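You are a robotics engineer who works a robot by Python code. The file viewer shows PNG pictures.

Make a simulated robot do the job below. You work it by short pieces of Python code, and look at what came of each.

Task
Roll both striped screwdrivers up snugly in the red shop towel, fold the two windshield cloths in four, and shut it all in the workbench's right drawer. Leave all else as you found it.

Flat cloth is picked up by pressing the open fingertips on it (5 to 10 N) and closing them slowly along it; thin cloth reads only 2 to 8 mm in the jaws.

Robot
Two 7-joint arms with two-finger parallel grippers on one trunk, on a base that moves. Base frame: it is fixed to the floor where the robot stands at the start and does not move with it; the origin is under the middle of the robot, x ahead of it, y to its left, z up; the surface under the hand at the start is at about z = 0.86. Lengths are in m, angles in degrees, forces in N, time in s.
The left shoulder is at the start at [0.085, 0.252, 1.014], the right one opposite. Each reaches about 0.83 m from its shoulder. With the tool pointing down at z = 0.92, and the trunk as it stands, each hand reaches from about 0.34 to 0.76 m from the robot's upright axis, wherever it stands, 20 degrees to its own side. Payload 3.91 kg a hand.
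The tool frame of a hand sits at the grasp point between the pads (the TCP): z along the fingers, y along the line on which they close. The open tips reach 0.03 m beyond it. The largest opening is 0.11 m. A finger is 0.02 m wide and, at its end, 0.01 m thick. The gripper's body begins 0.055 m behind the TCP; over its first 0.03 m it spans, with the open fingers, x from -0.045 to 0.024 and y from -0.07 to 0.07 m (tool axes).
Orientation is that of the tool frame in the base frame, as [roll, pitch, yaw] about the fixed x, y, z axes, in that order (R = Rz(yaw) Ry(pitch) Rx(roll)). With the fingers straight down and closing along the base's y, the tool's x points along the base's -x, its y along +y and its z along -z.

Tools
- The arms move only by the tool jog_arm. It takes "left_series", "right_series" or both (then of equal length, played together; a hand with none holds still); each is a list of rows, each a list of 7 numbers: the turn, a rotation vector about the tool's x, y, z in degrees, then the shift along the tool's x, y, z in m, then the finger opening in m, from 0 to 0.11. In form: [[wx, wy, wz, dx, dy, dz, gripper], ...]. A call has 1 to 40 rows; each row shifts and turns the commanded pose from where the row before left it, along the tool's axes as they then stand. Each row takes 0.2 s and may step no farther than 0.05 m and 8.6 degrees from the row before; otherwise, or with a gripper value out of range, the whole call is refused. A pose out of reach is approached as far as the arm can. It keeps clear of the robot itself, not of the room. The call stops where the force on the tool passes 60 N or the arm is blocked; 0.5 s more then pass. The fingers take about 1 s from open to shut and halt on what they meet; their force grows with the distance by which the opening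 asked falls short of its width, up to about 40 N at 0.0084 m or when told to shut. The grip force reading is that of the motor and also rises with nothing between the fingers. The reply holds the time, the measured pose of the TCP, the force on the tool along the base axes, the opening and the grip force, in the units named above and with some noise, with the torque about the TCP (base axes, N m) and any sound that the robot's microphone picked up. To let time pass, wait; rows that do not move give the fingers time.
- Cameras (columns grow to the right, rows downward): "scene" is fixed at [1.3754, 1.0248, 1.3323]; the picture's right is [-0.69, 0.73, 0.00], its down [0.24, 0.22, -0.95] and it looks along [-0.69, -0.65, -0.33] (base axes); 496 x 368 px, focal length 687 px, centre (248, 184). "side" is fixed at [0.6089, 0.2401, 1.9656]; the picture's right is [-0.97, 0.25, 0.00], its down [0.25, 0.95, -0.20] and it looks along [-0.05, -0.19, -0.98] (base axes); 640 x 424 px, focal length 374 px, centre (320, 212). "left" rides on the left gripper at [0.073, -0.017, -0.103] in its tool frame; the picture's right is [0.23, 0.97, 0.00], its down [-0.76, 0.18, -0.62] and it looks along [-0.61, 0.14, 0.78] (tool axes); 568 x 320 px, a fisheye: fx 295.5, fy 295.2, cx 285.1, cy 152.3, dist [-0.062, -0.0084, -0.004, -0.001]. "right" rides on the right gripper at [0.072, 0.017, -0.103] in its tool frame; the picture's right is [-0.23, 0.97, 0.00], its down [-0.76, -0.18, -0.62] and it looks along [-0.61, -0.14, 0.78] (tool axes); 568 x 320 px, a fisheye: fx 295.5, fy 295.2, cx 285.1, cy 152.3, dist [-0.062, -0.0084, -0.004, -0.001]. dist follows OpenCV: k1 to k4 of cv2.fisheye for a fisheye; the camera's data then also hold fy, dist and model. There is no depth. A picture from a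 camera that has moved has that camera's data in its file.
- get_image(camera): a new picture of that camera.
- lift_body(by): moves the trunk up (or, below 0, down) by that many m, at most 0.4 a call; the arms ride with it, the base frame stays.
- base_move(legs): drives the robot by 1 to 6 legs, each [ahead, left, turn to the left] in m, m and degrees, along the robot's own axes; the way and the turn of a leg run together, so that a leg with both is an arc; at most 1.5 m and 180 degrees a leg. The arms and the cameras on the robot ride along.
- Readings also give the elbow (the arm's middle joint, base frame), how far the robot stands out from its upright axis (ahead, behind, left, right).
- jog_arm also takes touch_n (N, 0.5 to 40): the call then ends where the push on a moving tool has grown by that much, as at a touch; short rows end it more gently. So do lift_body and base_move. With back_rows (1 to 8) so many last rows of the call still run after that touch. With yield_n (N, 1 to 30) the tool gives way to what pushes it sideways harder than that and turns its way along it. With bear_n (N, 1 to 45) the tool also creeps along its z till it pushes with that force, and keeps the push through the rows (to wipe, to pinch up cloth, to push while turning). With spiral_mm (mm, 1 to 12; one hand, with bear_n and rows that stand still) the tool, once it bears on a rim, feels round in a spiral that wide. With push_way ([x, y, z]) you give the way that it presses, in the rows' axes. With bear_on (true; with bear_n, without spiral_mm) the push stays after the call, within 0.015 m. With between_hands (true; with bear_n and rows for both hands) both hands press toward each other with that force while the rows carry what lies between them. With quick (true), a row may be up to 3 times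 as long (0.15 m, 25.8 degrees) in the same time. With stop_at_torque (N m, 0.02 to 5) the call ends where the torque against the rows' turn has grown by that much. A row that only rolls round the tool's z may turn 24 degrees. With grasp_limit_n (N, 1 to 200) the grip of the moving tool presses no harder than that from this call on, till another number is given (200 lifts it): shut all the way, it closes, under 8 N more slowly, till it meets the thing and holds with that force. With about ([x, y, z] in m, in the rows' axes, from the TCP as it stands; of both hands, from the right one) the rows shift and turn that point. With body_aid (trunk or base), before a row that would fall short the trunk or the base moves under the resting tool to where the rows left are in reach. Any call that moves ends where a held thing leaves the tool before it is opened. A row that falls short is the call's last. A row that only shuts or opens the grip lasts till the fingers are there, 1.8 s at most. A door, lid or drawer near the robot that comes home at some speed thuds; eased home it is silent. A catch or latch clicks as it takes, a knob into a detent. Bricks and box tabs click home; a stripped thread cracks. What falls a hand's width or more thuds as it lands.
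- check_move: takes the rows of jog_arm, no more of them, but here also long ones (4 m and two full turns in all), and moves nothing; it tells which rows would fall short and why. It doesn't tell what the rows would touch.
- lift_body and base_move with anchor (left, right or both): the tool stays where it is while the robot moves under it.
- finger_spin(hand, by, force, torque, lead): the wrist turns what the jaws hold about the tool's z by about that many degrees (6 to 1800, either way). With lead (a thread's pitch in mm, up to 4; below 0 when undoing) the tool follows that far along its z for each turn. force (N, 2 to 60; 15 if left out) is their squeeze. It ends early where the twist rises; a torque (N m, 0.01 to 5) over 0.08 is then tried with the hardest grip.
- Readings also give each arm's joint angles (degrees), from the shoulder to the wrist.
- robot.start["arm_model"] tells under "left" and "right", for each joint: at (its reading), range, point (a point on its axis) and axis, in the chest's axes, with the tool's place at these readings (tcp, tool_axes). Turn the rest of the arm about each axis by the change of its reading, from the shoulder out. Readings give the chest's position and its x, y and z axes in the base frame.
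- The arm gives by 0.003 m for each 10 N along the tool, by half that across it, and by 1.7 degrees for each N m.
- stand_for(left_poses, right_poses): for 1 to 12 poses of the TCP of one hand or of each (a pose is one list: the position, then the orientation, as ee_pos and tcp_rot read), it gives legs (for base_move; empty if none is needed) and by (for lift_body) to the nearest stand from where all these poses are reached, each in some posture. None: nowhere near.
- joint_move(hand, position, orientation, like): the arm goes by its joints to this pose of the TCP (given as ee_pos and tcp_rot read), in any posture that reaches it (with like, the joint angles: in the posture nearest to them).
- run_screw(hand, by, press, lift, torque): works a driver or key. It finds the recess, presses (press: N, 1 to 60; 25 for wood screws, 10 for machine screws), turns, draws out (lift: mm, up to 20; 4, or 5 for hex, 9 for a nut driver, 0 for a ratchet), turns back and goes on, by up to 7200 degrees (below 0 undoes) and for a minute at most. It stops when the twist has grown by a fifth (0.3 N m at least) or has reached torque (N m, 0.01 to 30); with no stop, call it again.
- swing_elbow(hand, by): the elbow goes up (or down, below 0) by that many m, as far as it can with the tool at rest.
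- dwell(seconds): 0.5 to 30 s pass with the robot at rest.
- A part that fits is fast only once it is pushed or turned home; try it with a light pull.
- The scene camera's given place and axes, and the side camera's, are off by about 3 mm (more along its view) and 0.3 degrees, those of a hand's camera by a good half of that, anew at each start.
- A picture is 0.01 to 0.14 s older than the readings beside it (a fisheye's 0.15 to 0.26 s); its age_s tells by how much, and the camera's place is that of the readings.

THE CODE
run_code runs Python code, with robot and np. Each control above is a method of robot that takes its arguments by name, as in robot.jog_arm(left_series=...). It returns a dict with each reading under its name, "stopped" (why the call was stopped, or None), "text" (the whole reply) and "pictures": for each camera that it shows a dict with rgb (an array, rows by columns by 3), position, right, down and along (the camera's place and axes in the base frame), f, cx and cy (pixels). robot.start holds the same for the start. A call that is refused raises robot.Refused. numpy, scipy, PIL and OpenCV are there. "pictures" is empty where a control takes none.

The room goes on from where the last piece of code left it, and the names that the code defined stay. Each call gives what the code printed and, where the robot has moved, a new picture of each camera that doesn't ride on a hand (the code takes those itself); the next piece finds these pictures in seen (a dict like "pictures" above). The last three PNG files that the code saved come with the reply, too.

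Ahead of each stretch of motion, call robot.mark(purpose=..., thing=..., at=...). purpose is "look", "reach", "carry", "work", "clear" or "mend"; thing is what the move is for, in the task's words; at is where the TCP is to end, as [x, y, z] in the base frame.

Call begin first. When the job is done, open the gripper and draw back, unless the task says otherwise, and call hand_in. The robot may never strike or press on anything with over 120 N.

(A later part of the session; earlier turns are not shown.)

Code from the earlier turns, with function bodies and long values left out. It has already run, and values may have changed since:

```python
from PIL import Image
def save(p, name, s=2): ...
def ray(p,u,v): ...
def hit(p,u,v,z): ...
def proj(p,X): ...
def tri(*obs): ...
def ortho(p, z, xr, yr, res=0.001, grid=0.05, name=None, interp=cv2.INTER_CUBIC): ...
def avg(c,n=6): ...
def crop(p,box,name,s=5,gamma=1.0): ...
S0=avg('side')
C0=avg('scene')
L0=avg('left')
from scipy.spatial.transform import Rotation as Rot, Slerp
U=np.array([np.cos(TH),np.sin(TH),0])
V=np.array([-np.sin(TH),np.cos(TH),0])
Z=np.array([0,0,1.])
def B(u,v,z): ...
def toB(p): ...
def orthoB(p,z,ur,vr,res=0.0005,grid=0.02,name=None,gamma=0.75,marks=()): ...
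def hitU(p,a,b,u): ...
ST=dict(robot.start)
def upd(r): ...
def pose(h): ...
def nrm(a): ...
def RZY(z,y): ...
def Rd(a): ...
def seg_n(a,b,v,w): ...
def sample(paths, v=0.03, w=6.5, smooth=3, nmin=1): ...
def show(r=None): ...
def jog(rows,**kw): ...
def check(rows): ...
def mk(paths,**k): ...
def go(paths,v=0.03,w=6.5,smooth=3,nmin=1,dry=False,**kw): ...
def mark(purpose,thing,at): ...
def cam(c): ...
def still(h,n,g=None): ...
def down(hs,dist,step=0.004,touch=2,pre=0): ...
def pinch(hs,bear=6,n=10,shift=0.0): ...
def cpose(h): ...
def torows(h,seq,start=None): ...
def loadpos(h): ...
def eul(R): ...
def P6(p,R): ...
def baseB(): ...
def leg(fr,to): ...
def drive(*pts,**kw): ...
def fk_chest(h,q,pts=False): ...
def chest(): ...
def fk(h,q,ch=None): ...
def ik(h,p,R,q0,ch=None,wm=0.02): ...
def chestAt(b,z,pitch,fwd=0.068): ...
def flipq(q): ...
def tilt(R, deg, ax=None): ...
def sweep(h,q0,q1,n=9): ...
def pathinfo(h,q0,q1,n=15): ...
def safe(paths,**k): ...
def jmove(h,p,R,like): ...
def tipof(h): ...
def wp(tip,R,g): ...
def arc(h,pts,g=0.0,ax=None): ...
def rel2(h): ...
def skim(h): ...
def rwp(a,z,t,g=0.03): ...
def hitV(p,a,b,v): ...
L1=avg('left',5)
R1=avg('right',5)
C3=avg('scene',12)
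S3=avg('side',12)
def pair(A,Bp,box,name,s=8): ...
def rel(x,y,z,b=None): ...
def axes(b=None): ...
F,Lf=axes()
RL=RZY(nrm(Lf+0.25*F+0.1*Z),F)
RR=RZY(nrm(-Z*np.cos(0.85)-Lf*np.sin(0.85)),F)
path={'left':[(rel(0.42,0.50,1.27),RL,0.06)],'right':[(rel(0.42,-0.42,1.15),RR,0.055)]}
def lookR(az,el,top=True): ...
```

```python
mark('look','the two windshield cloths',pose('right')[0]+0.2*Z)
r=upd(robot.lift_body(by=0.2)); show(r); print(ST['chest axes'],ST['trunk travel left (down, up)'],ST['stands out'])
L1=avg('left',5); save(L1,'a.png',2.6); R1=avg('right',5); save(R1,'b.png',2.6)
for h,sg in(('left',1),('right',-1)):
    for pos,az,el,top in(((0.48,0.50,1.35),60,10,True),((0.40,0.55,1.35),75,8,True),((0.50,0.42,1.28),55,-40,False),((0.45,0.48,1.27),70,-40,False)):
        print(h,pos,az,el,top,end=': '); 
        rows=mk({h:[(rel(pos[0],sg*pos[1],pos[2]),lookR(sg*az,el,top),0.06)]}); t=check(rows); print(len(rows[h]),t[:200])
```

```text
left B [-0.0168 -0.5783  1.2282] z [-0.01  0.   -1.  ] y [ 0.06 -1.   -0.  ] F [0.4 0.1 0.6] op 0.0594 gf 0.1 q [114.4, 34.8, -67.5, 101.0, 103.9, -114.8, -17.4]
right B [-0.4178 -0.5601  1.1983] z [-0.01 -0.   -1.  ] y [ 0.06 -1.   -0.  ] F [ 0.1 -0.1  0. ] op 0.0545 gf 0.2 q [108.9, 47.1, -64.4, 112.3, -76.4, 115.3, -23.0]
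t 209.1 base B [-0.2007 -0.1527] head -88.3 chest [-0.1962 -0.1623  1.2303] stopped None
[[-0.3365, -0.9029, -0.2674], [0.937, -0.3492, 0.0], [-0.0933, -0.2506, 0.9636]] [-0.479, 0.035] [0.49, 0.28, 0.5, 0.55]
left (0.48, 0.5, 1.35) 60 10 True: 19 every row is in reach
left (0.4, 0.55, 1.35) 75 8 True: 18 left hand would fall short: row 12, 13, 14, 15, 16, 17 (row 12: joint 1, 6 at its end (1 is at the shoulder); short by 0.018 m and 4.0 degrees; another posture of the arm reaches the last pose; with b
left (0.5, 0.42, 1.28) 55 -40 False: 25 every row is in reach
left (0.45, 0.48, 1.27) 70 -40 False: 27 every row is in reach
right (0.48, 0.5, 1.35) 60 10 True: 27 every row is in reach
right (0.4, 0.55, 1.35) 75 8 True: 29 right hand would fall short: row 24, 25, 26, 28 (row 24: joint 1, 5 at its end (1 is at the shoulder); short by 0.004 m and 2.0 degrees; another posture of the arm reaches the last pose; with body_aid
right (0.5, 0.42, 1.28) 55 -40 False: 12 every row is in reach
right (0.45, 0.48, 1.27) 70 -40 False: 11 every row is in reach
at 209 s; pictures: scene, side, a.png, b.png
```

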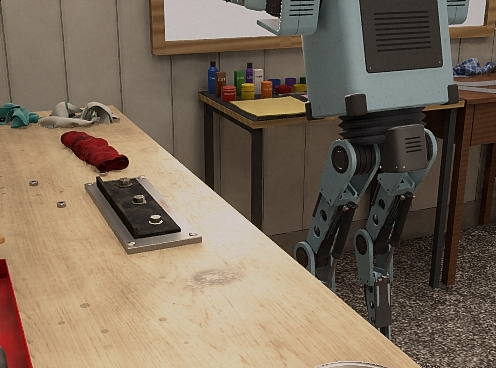

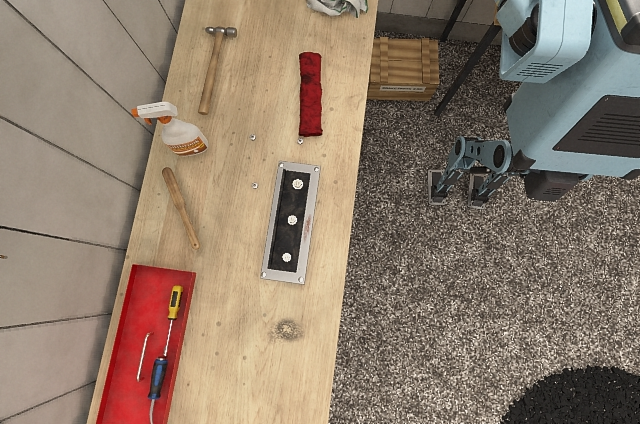

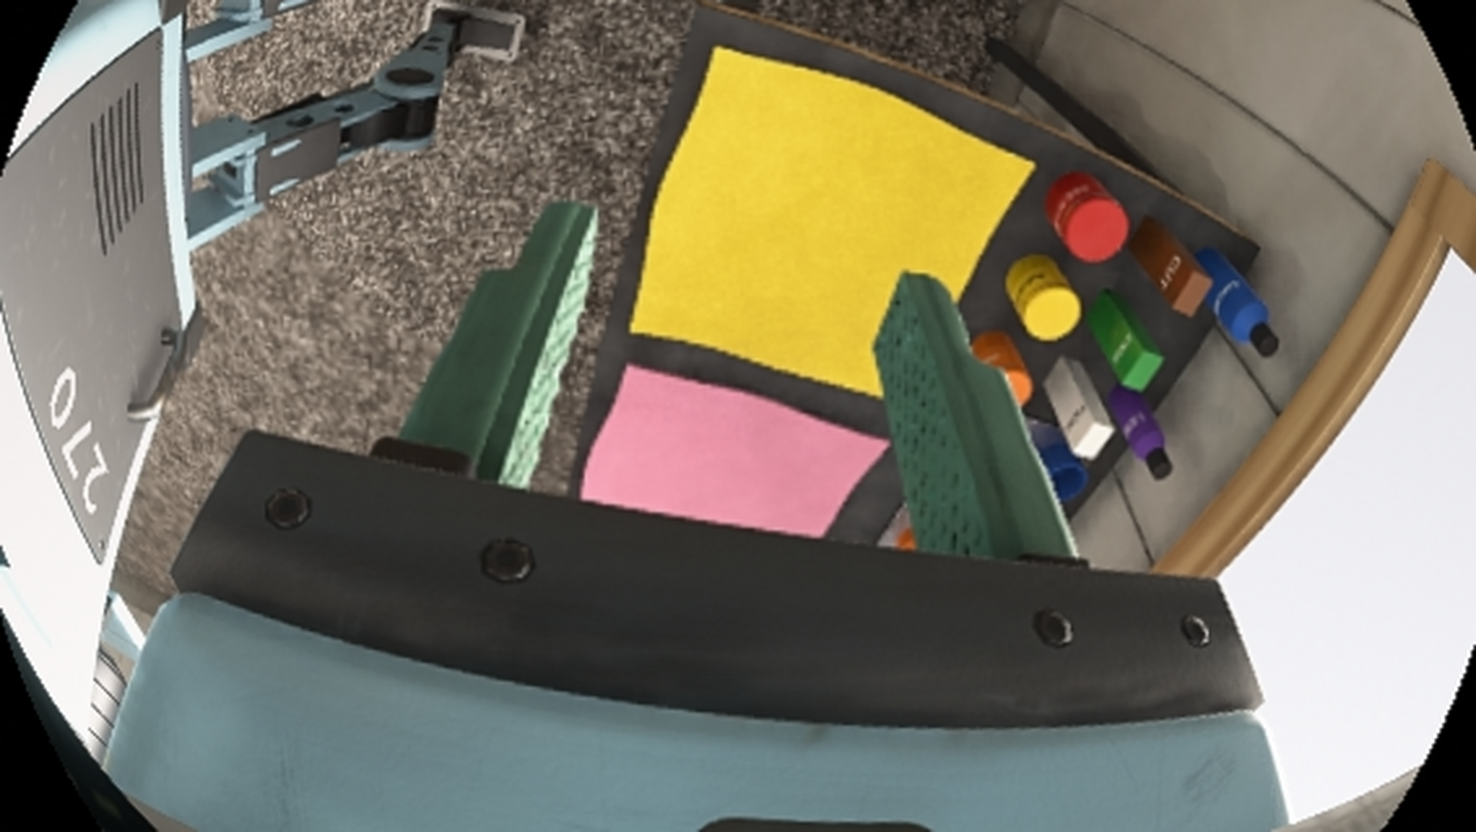

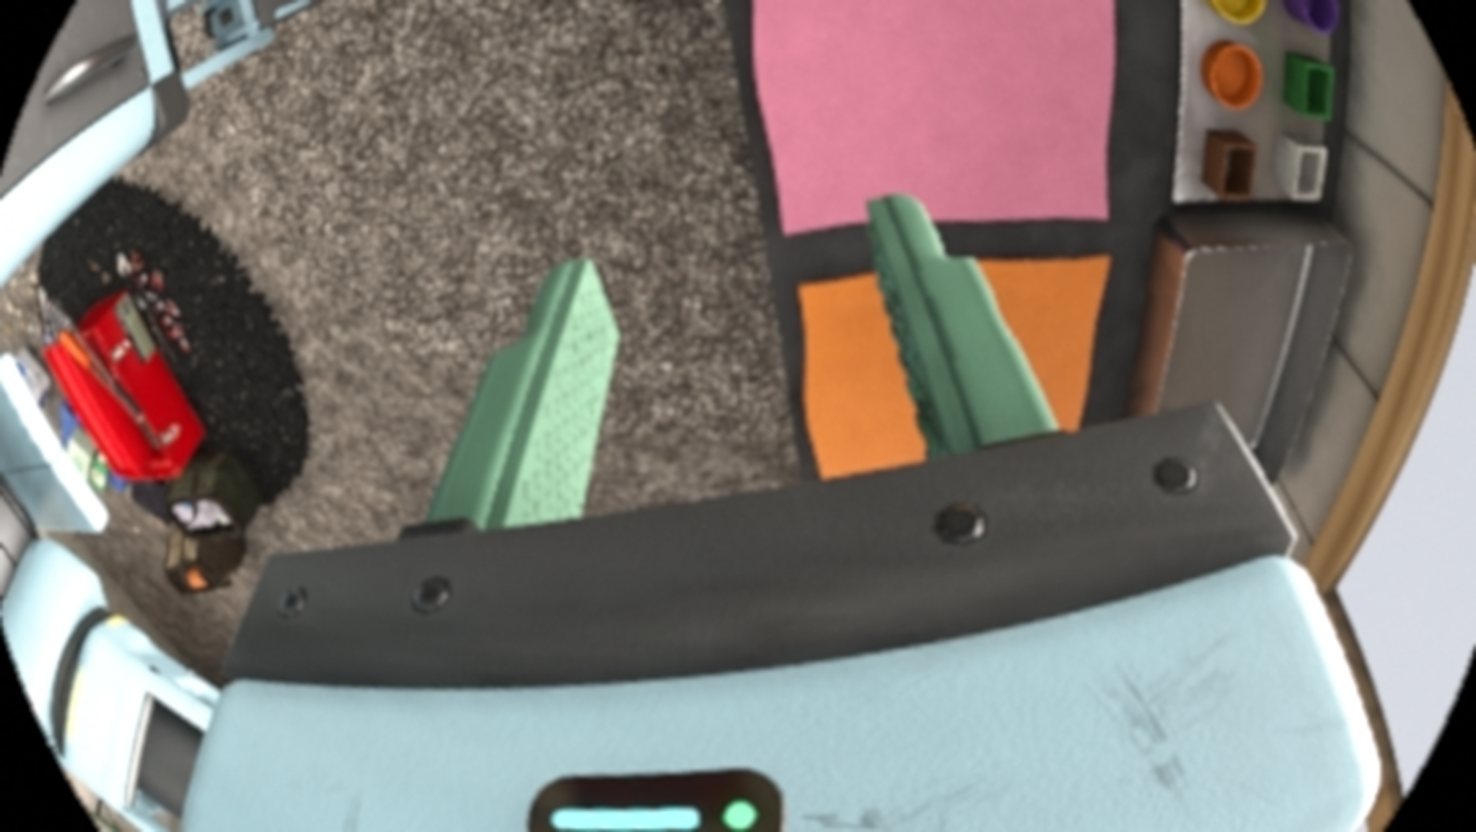

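```python
mark('look','the two windshield cloths',rel(0.48,0.50,1.35))
r=safe({'left':[(rel(0.48,0.50,1.35),lookR(60,10,True),0.06)],'right':[(rel(0.45,-0.48,1.27),lookR(-70,-40,False),0.06)]},v=0.04,w=7.5)
Lsv=avg('left',6); Rsv=avg('right',6)
save(Lsv,'a.png',2.8); Image.fromarray(Rsv['rgb'][::-1,::-1]).resize((1590,896),Image.LANCZOS).save('b.png')
```

```text
left B [ 0.3128 -0.6157  1.3532] z [ 0.87 -0.46  0.17] y [-0.47 -0.88 -0.  ] F [-0.1  0.1  0.7] op 0.0594 gf 0.1 q [154.6, 63.1, -131.4, 118.8, 11.0, -107.9, -87.2]
right B [-0.6679 -0.6144  1.2718] z [-0.71 -0.28 -0.64] y [ 0.37 -0.93 -0.  ] F [ 0.2  0.2 -0.5] op 0.0607 gf 0.0 q [152.9, 62.5, -118.8, 109.7, -115.4, 111.9, -80.1]
t 213.4 base B [-0.2006 -0.1526] head -88.3 chest [-0.1964 -0.1613  1.2308] stopped None
at 213 s; pictures: scene, side, a.png, b.png
```

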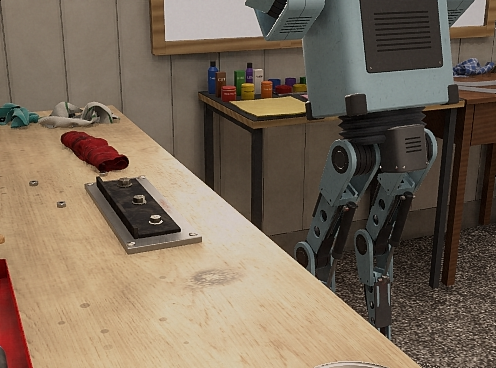

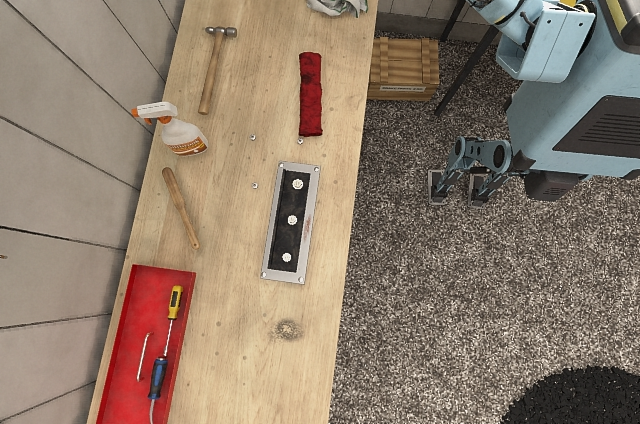

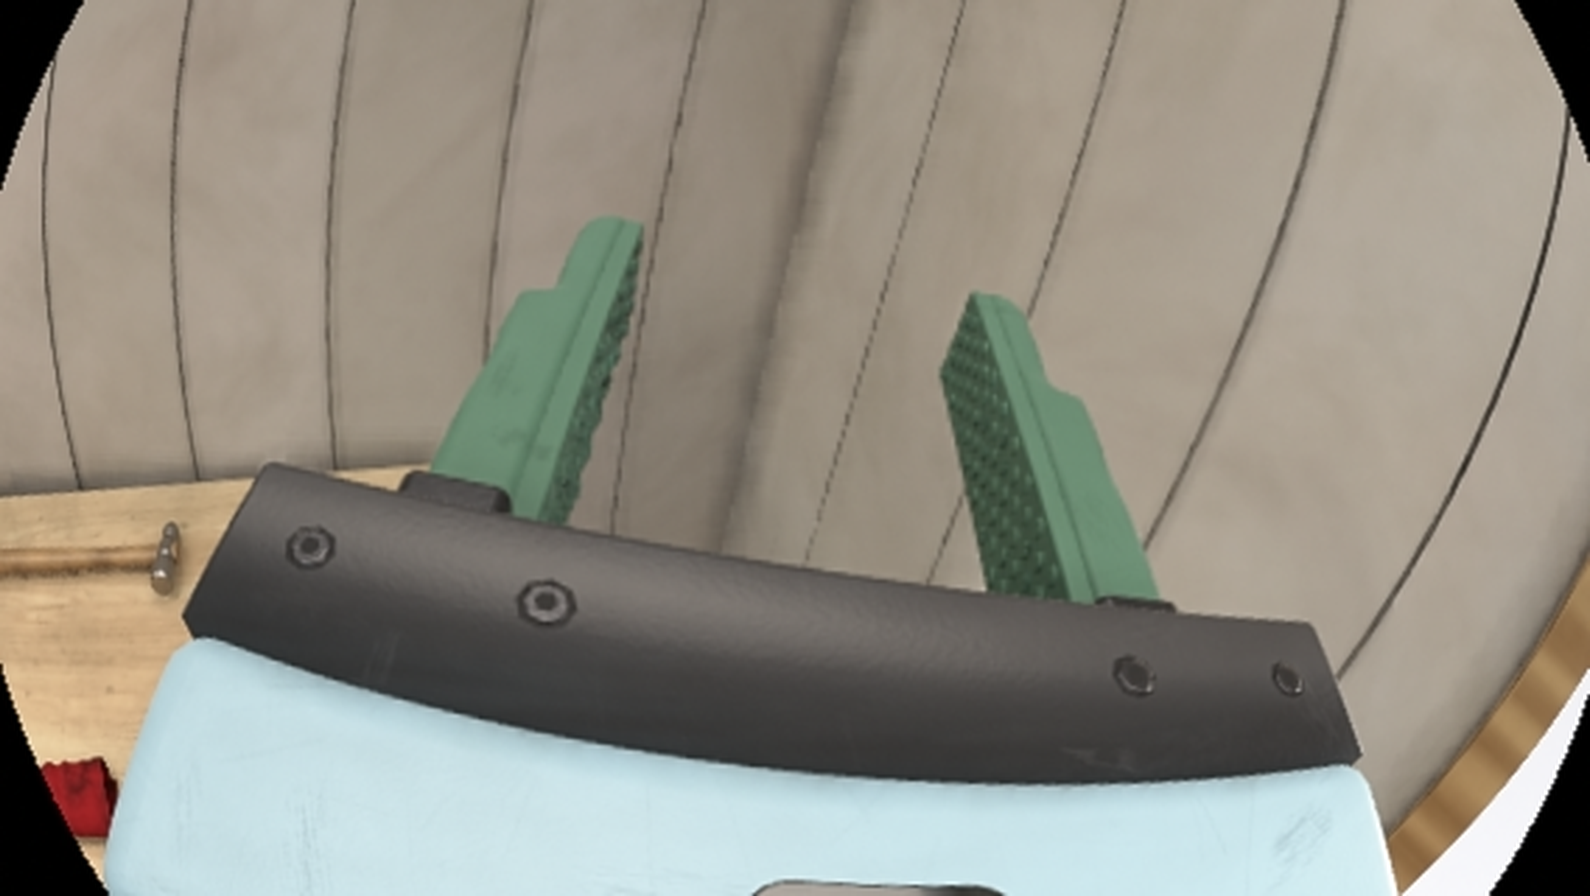

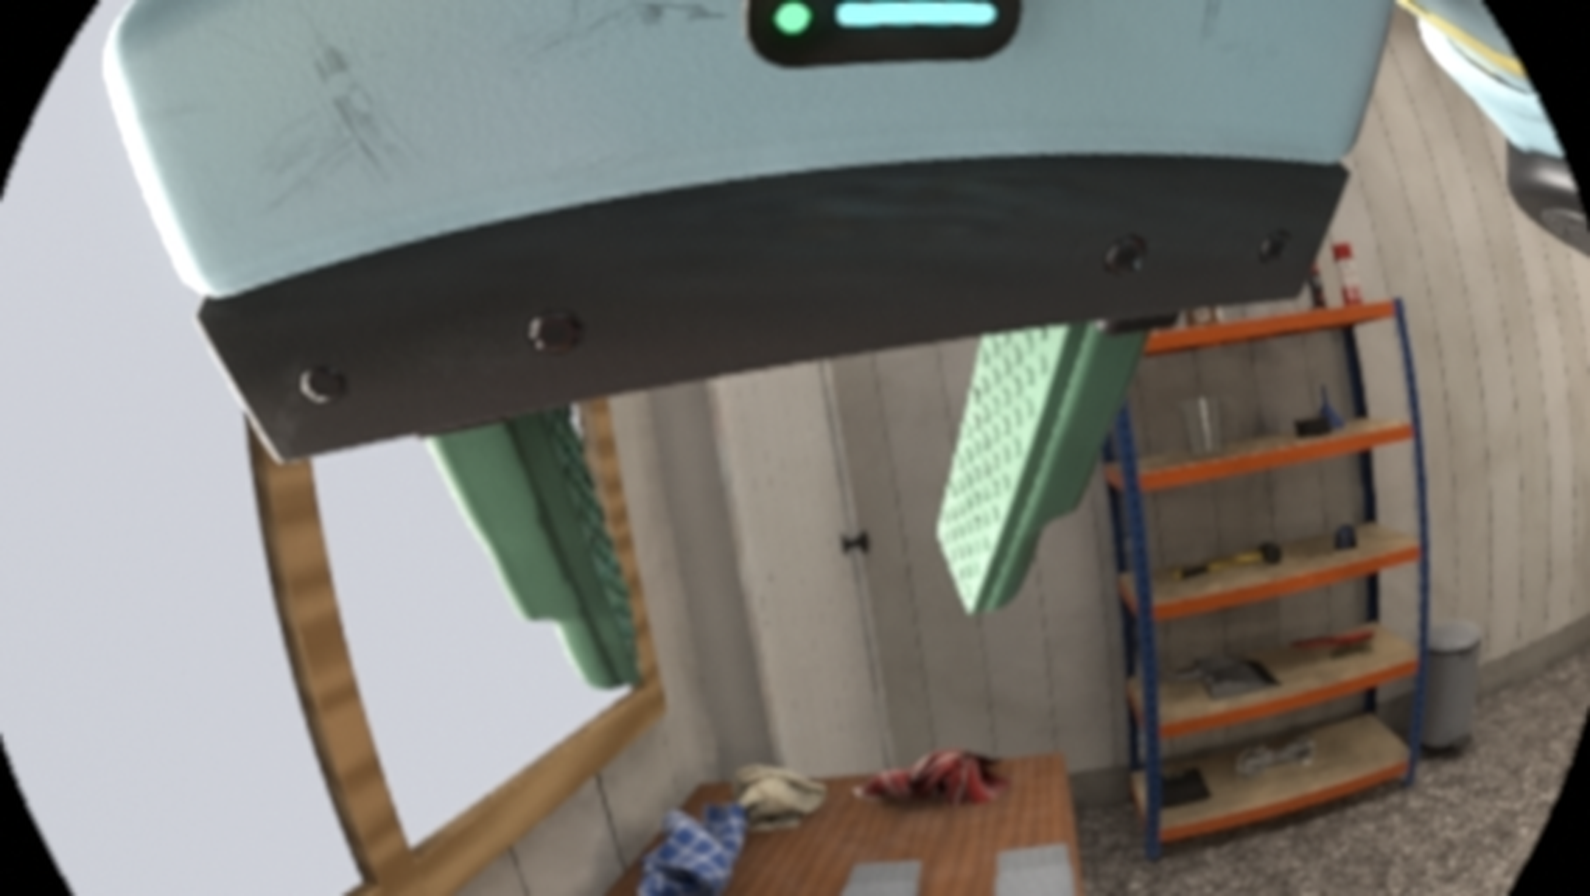

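```python
r=safe({'right':[(rel(0.45,-0.48,1.27),lookR(-72,-62,False),0.06)]},v=0.04,w=7.5)
Rsv2=avg('right',6)
Image.fromarray(Rsv2['rgb'][::-1,::-1]).resize((1590,896),Image.LANCZOS).save('b.png')
orthoB(Rsv2,0.78,(-2.3,-0.8),(-1.2,-0.3),0.0015,0.1,'a.png');
```

```text
left B [ 0.3127 -0.6157  1.3533] z [ 0.87 -0.46  0.17] y [-0.47 -0.88 -0.  ] F [-0.1 -0.1  0.7] op 0.0594 gf 0.1 q [154.6, 63.1, -131.4, 118.8, 11.0, -107.9, -87.2]
right B [-0.6658 -0.6175  1.2694] z [-0.44 -0.17 -0.88] y [ 0.34 -0.94  0.01] F [ 0.3  0.  -0.1] op 0.0607 gf 0.2 q [150.4, 62.5, -112.4, 96.6, -97.2, 110.5, -84.1]
t 215.0 base B [-0.2006 -0.1526] head -88.3 chest [-0.1964 -0.1613  1.2308] stopped None
at 215 s; pictures: scene, side, b.png, a.png
```

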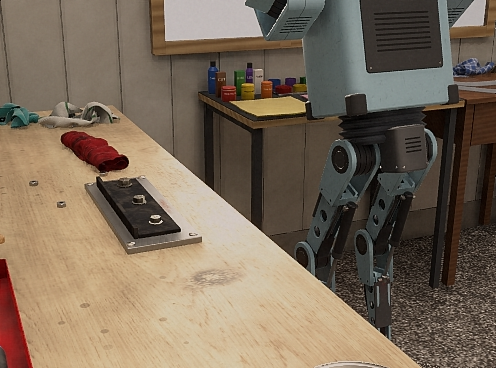

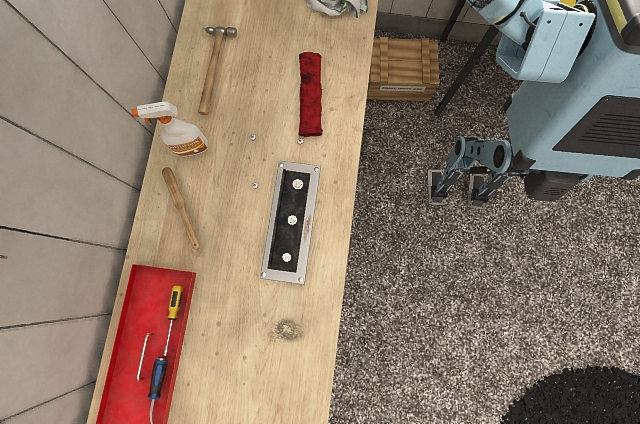

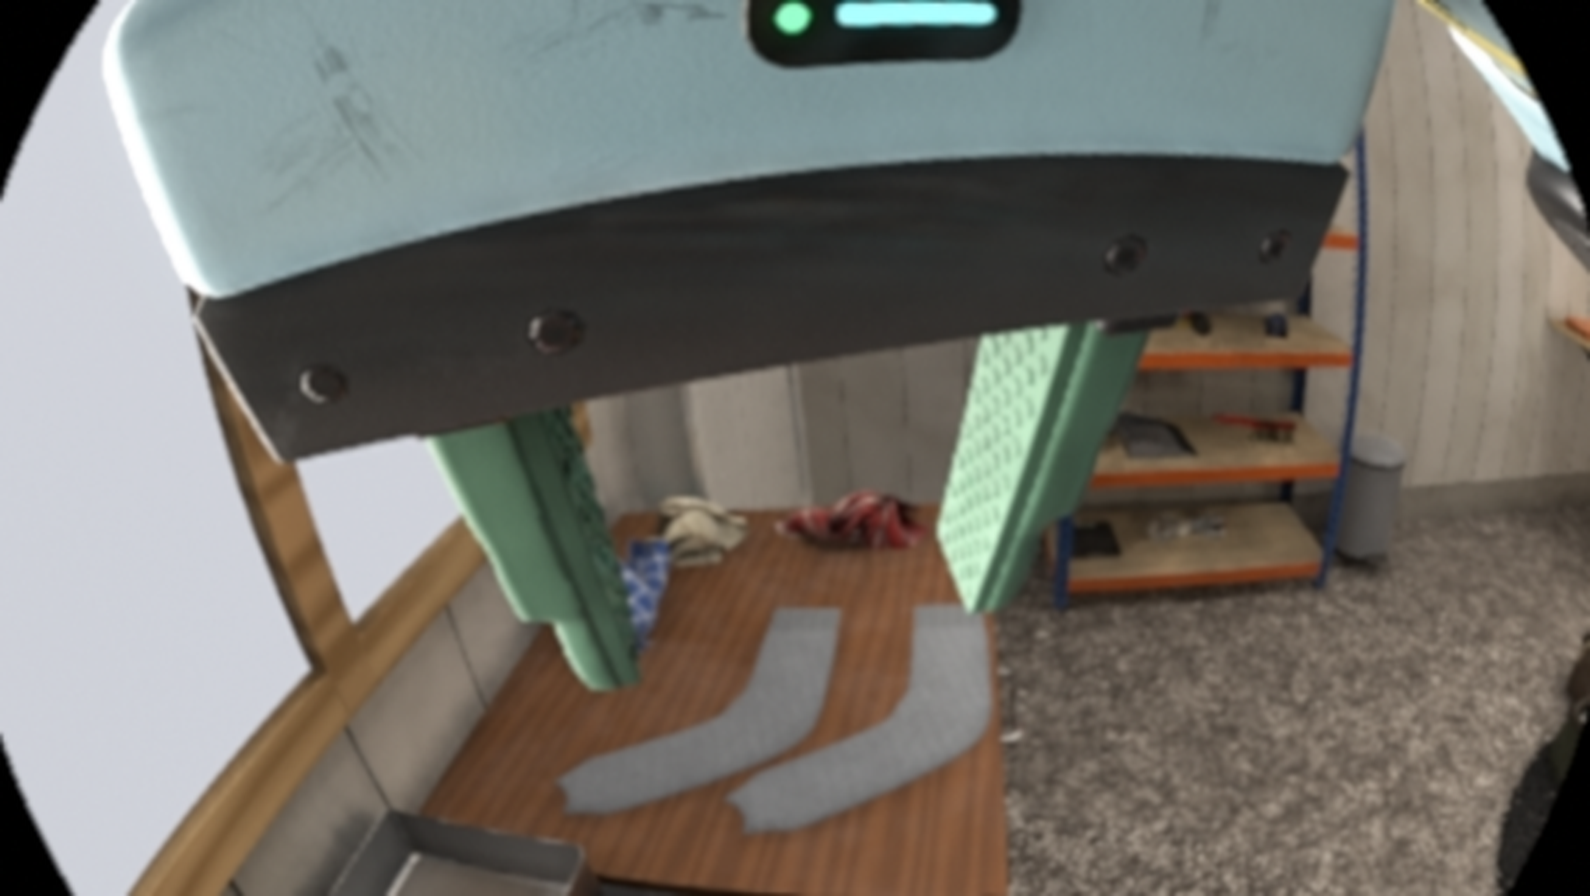

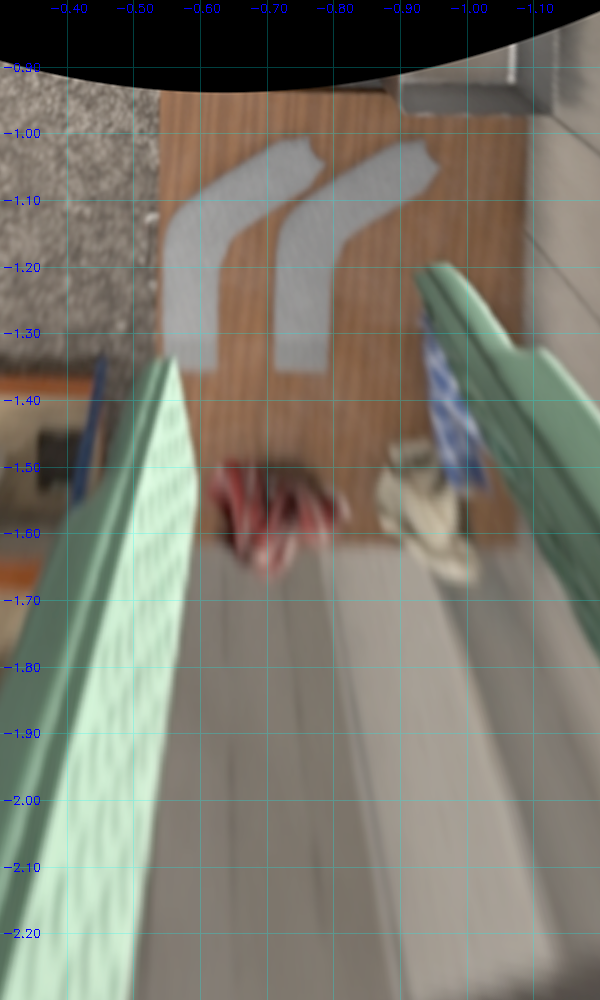

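```python
F,Lf=axes()
mark('reach','the two windshield cloths',B(0.6,-0.45,1.1))
r=safe({'right':[(rel(0.50,-0.18,1.12),RZY(-Z,F),0.05)]},v=0.04,w=7.5)
r=drive((0.09,-0.21,-3))
Lsv2=avg('left',6); save(Lsv2,'a.png',2.8); R1=avg('right',6); save(R1,'b.png',2.8)
```

```text
left B [ 0.3125 -0.6158  1.3532] z [ 0.87 -0.46  0.17] y [-0.47 -0.88 -0.  ] F [-0.  -0.2  0.9] op 0.0594 gf 0.1 q [154.4, 63.0, -131.5, 118.8, 11.0, -108.0, -87.1]
right B [-0.365  -0.6577  1.1208] z [ 0.    0.01 -1.  ] y [ 0.03 -1.   -0.01] F [ 0.3 -0.1  0.1] op 0.0508 gf 0.0 q [127.0, 34.6, -106.5, 92.6, -72.1, 85.7, -35.2]
t 217.7 base B [-0.2006 -0.1526] head -88.3 chest [-0.1961 -0.1611  1.2311] stopped None
legs [[ 0.268  0.184 85.253]]
left B [0.5964 0.2643 1.3536] z [0.53 0.83 0.17] y [ 0.84 -0.54 -0.  ] F [ 0.3 -0.2  0.9] op 0.0594 gf 0.1 q [154.4, 63.0, -131.5, 118.8, 11.0, -108.0, -87.1]
right B [ 0.5856 -0.4145  1.1209] z [-0.01  0.   -1.  ] y [ 1.   -0.05 -0.01] F [-0.1  0.4  0.3] op 0.0508 gf 0.0 q [127.0, 34.6, -106.5, 92.7, -72.1, 85.7, -35.2]
t 221.9 base B [ 0.092  -0.2047] head -2.9 chest [ 0.1038 -0.208   1.2311] stopped None
at 222 s; pictures: scene, side, a.png, b.png
```

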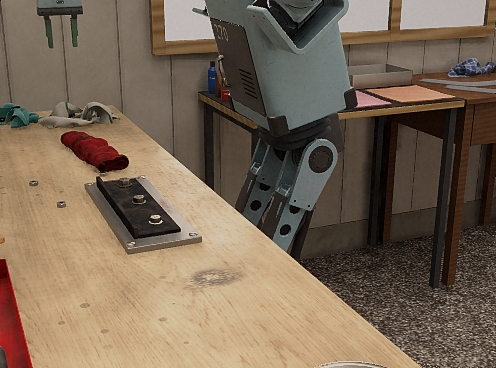

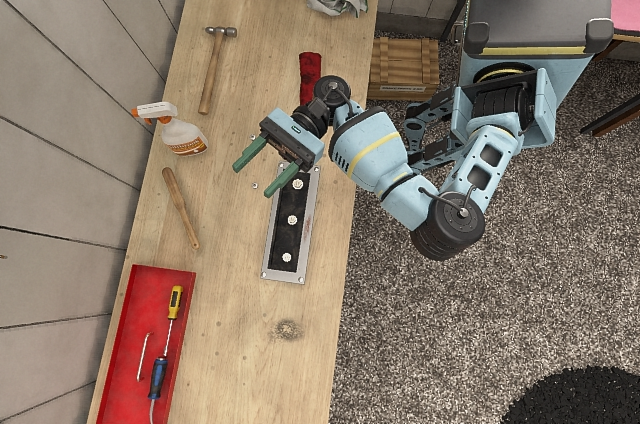

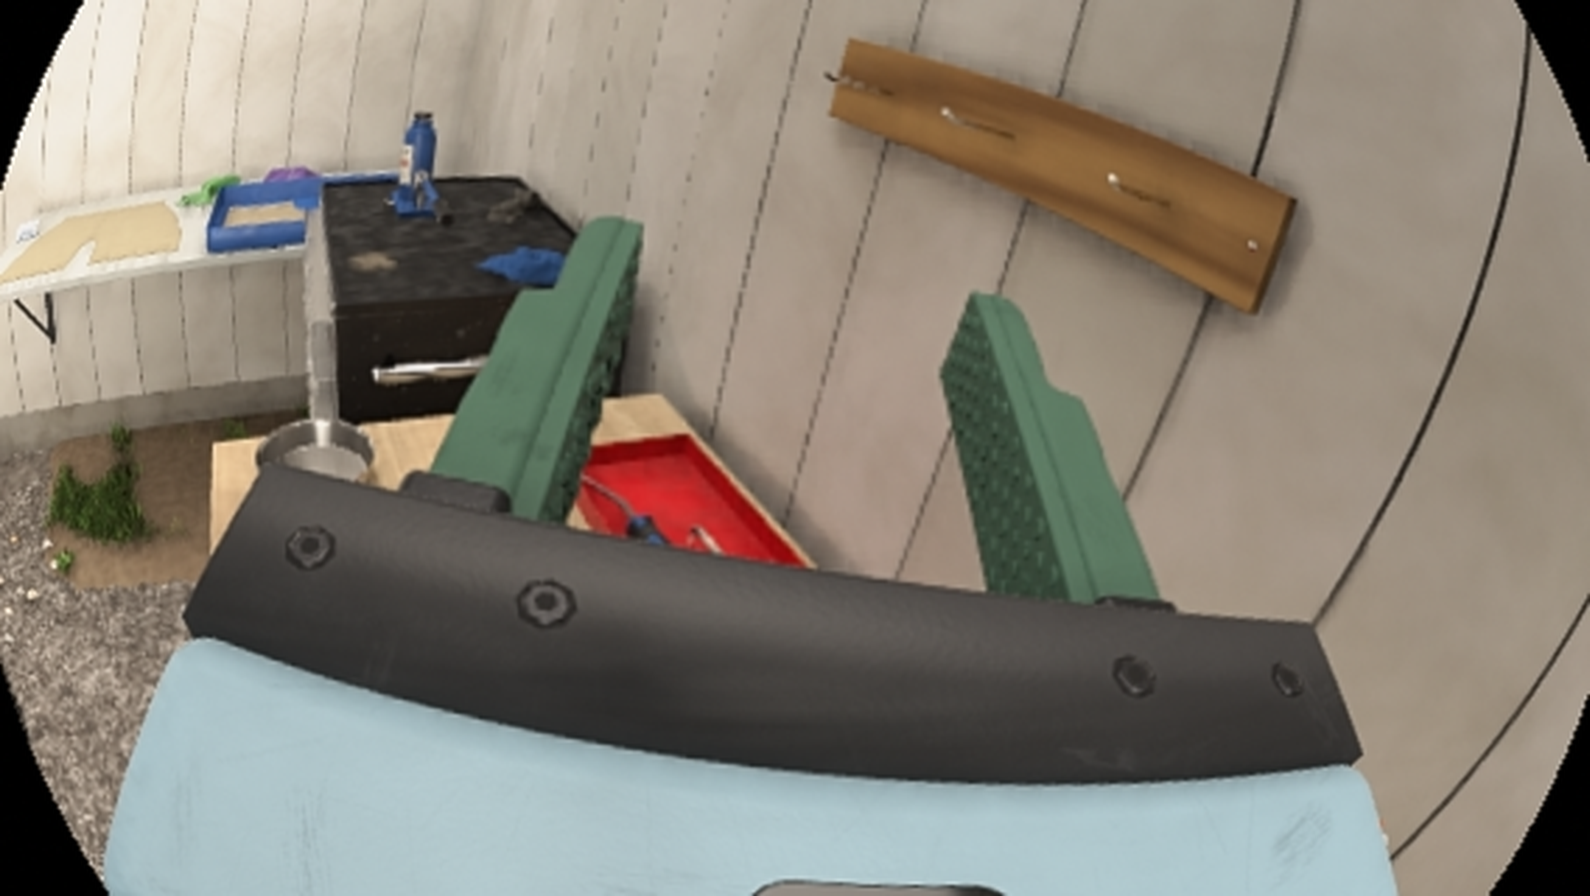

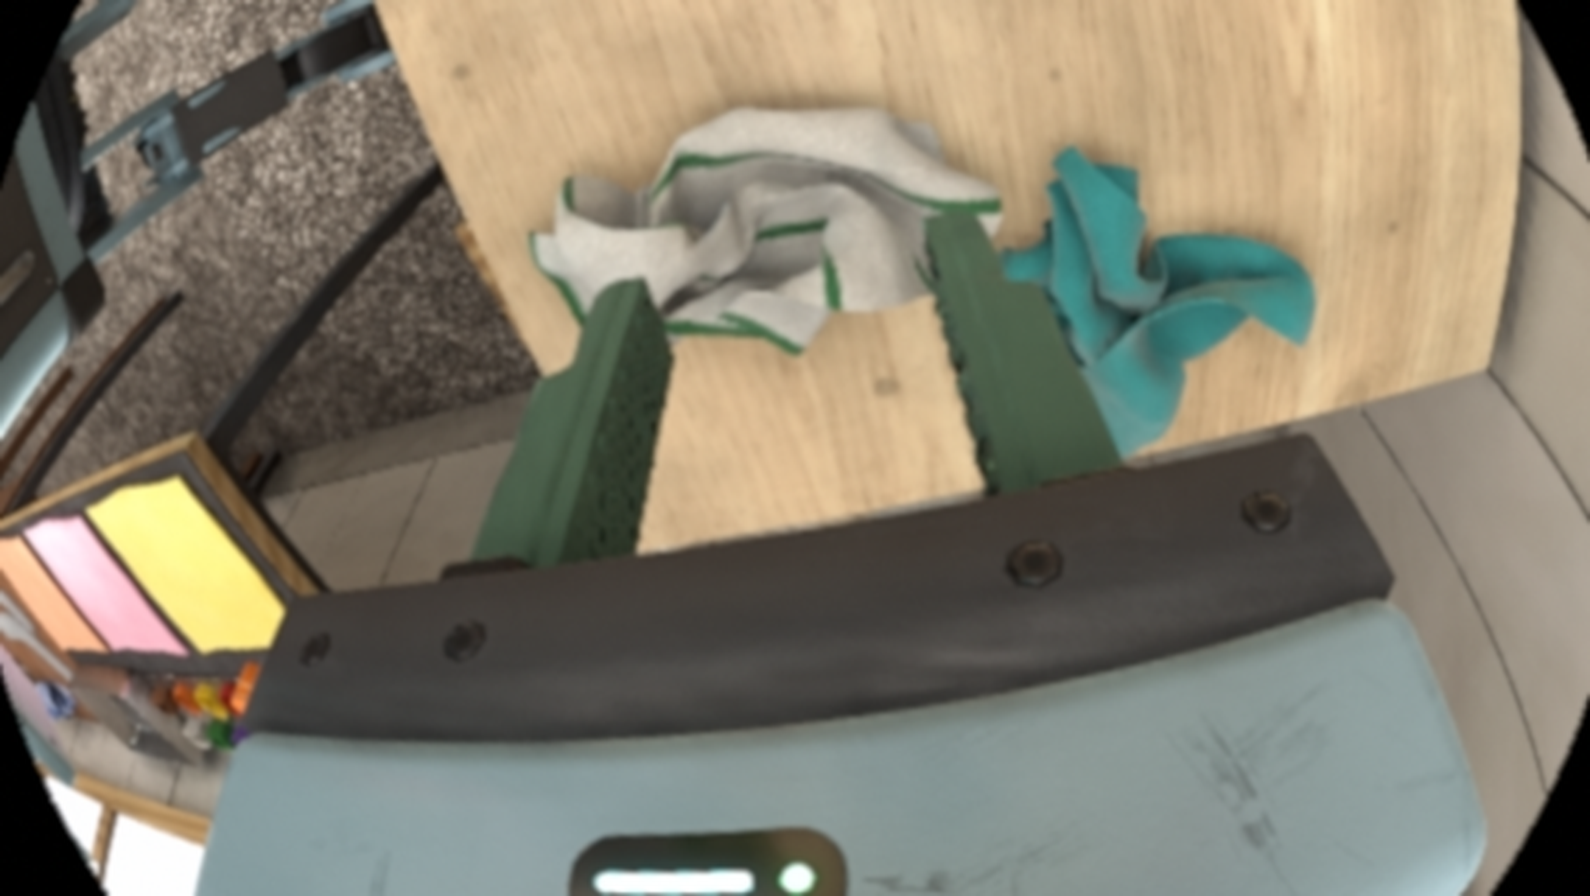

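```python
import time
S1=avg('side',4); C1=avg('scene',4); R1=avg('right',4)
save(S1,'s.png',2); save(C1,'c.png',2); save(R1,'r.png',2)
show()
```

```text
left B [0.5964 0.2643 1.3536] z [0.53 0.83 0.17] y [ 0.84 -0.54 -0.  ] F [ 0.3 -0.2  0.9] op 0.0594 gf 0.1 q [154.4, 63.0, -131.5, 118.8, 11.0, -108.0, -87.1]
right B [ 0.5856 -0.4145  1.1209] z [-0.01  0.   -1.  ] y [ 1.   -0.05 -0.01] F [-0.1  0.4  0.3] op 0.0508 gf 0.0 q [127.0, 34.6, -106.5, 92.7, -72.1, 85.7, -35.2]
t 221.9 base B [ 0.092  -0.2047] head -2.9 chest [ 0.1038 -0.208   1.2311] stopped None
at 222 s; pictures: s.png, c.png, r.png
```

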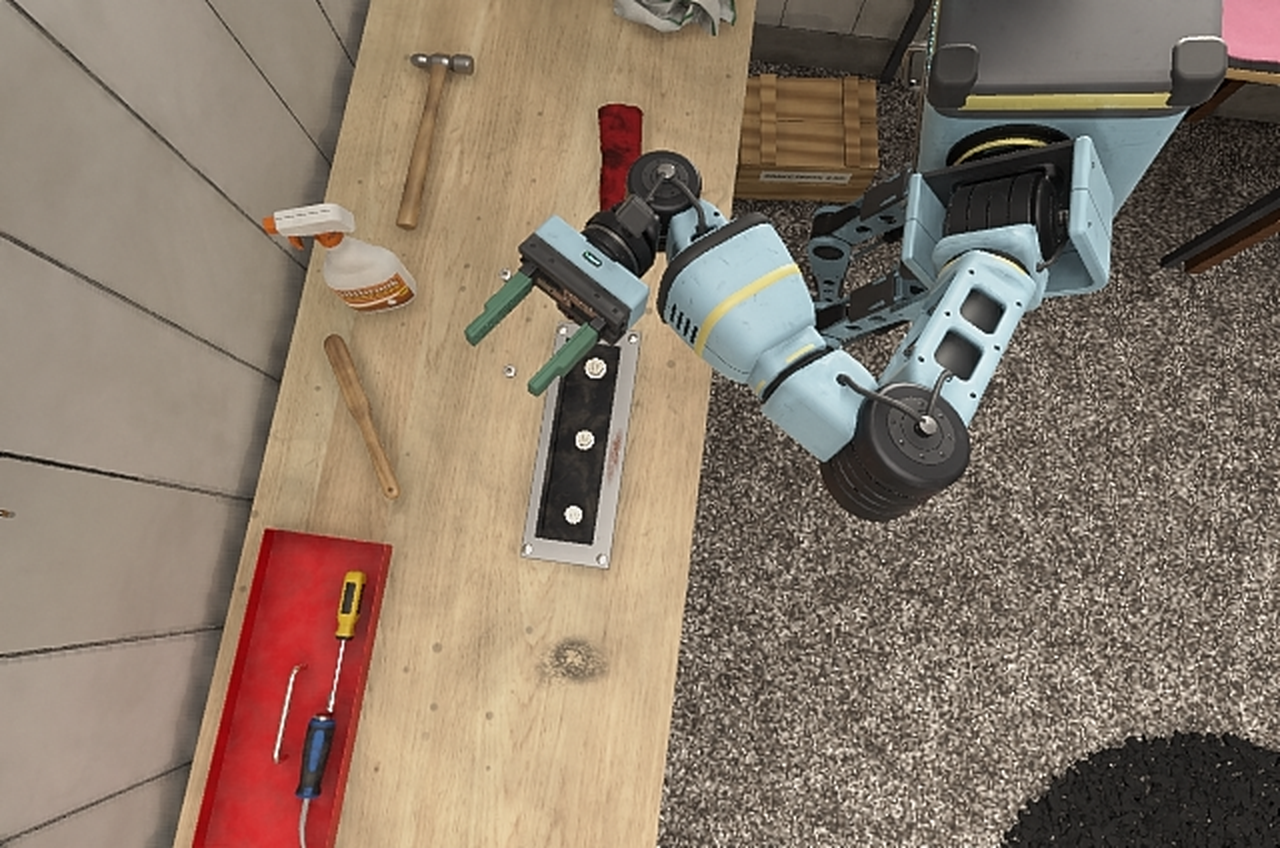

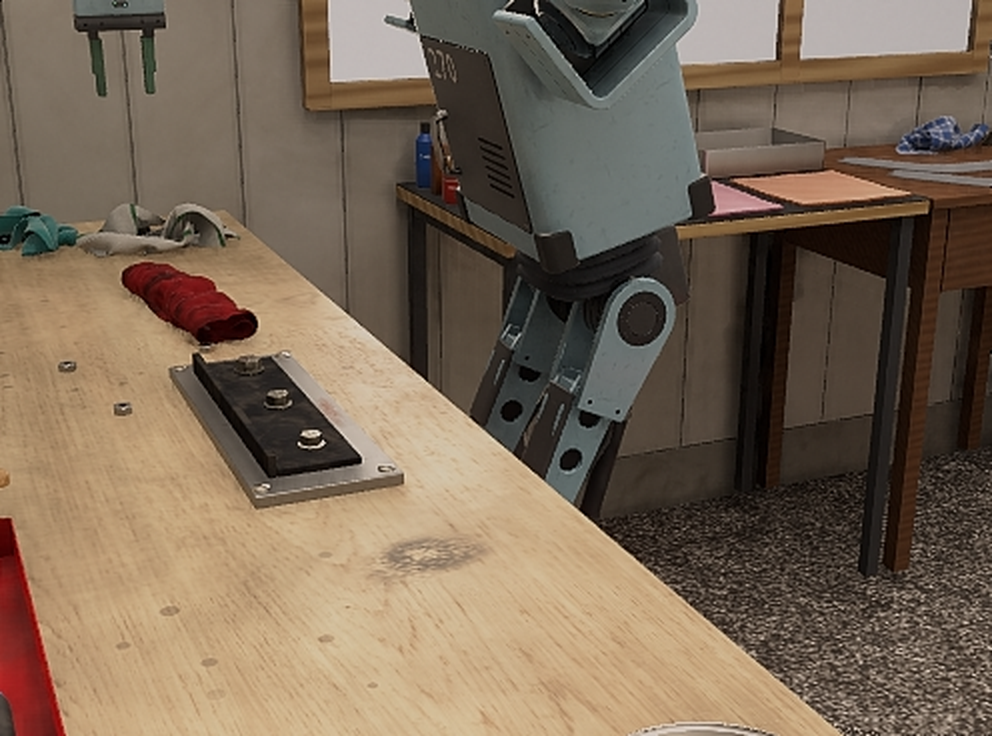

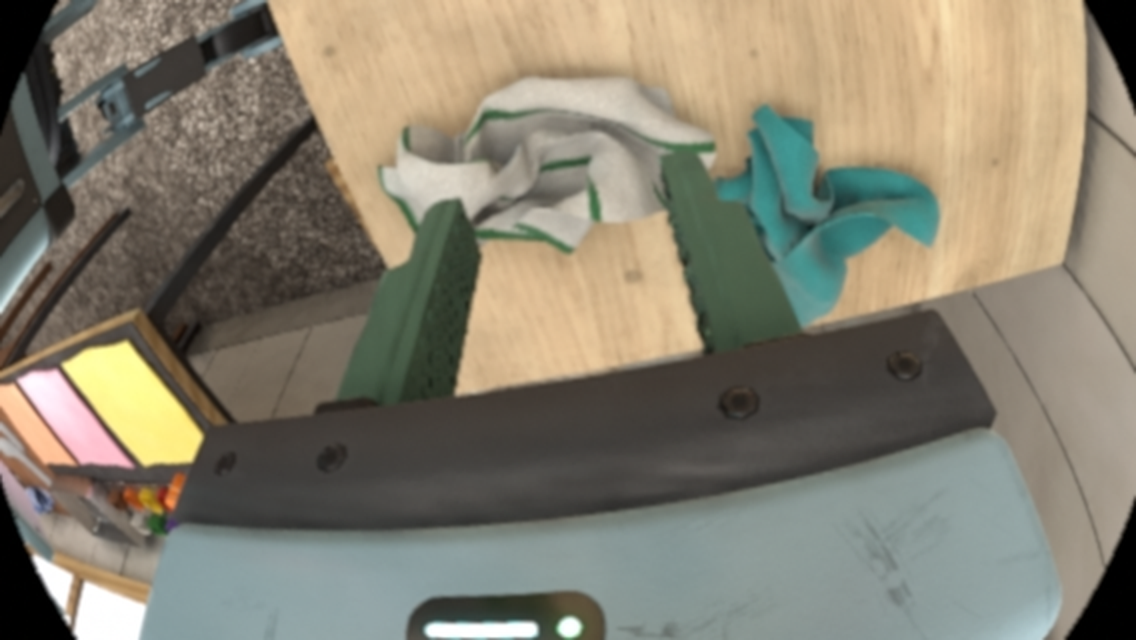

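```python
L1=avg('left',10); save(L1,'l.png',2.5)
crop(C1,(0,85,135,140),'c.png',9,0.8)
crop(S1,(295,0,385,30),'s.png',12,0.8)
```

```text
at 222 s; pictures: l.png, c.png, s.png
```

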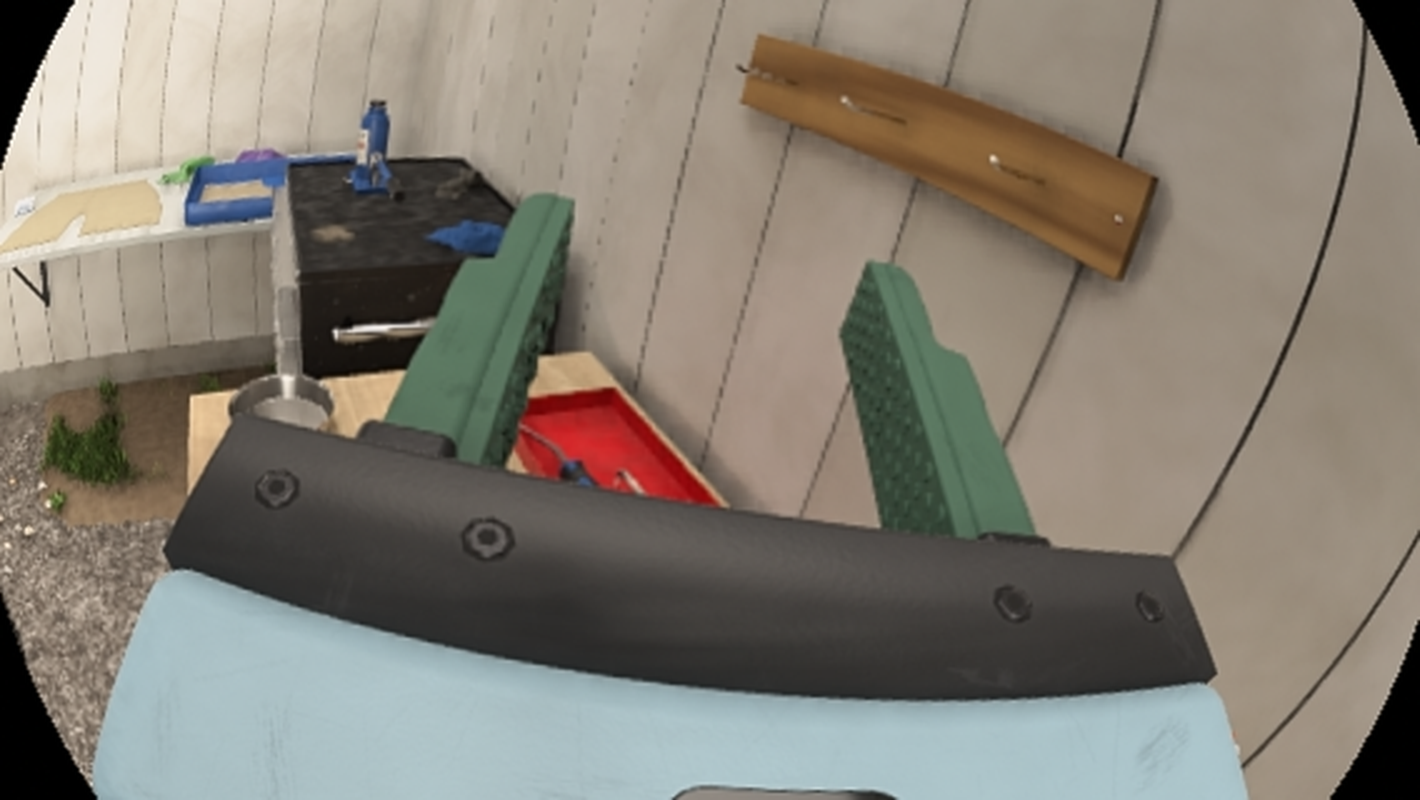

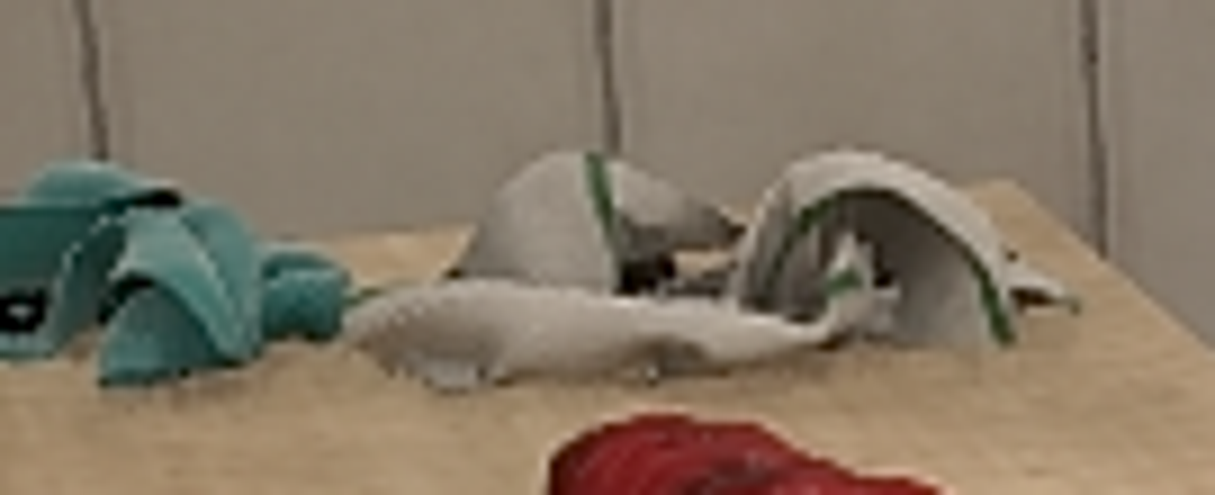

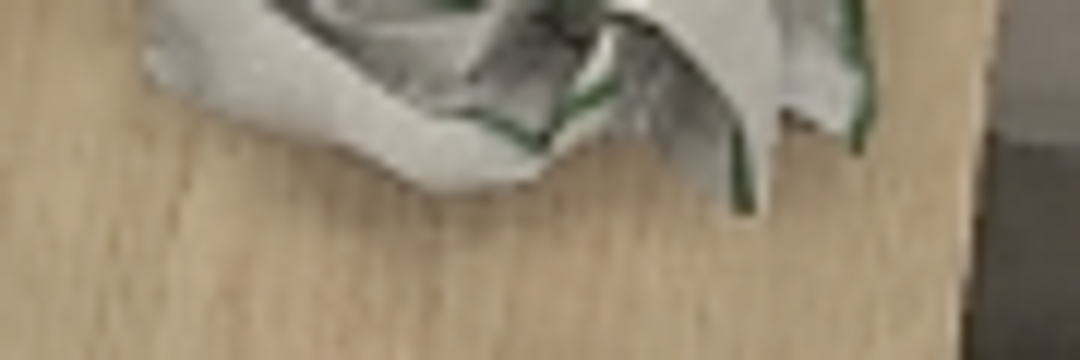

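```python
for nm,obs in dict(K1=[(S1,357.1,17.7),(C1,112,123.1),(R1,205,63.5)],K2=[(S1,366.5,12.7),(C1,119.8,119.2),(R1,191.5,84)],kink=[(S1,340.4,12.5),(R1,243,57)],T1=[(C1,11.3,127.5),(R1,382.5,52.5)]).items():
    X,res=tri(*obs); print(nm,toB(X),np.round(res,4))
print('K4',toB(hit(R1,356,74,0.865)),toB(hit(R1,356,74,0.885)))
orthoB(R1,0.875,(0.38,0.95),(-0.75,-0.38),res=0.0005,grid=0.05,name='r.png',gamma=0.9)
orthoB(S1,0.875,(0.38,0.85),(-0.5,0.45),res=0.0008,grid=0.05,name='s.png',gamma=0.8)
print({k:v for k,v in ST.items() if 'stand' in k or 'out' in k})
for h in('left','right'): print([j['range'] for j in robot.start['arm_model'][h]['joints']] if 'joints' in robot.start['arm_model'][h] else robot.start['arm_model'][h].keys())
```

```text
K1 [ 0.4571 -0.4454  0.8555] [0.009  0.0131 0.0047]
K2 [ 0.4278 -0.4665  0.859 ] [0.0088 0.0124 0.0041]
kink [ 0.5217 -0.4462  0.8766] [0.0013 0.0013]
T1 [ 0.7067 -0.4952  0.8556] [0.0083 0.0083]
K4 [ 0.6546 -0.5128  0.865 ] [ 0.6519 -0.5032  0.885 ]
{'stands out': [0.56, 0.28, 0.62, 0.49], "right joints allow a turn about the tool's z of": [220.0, -140.0], "left joints allow a turn about the tool's z of": [90.0, -280.0], 'left hand out of reach, approached as far as the arm can': 'row 8 (row 8: joint 2 at its end (1 is at the shoulder); short by 0.017 m and 0.0 degrees)'}
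dict_keys(['at', 'range', 'point', 'axis', 'slides', 'tcp', 'tool_axes'])
dict_keys(['at', 'range', 'point', 'axis', 'slides', 'tcp', 'tool_axes'])
at 222 s; pictures: r.png, s.png
```

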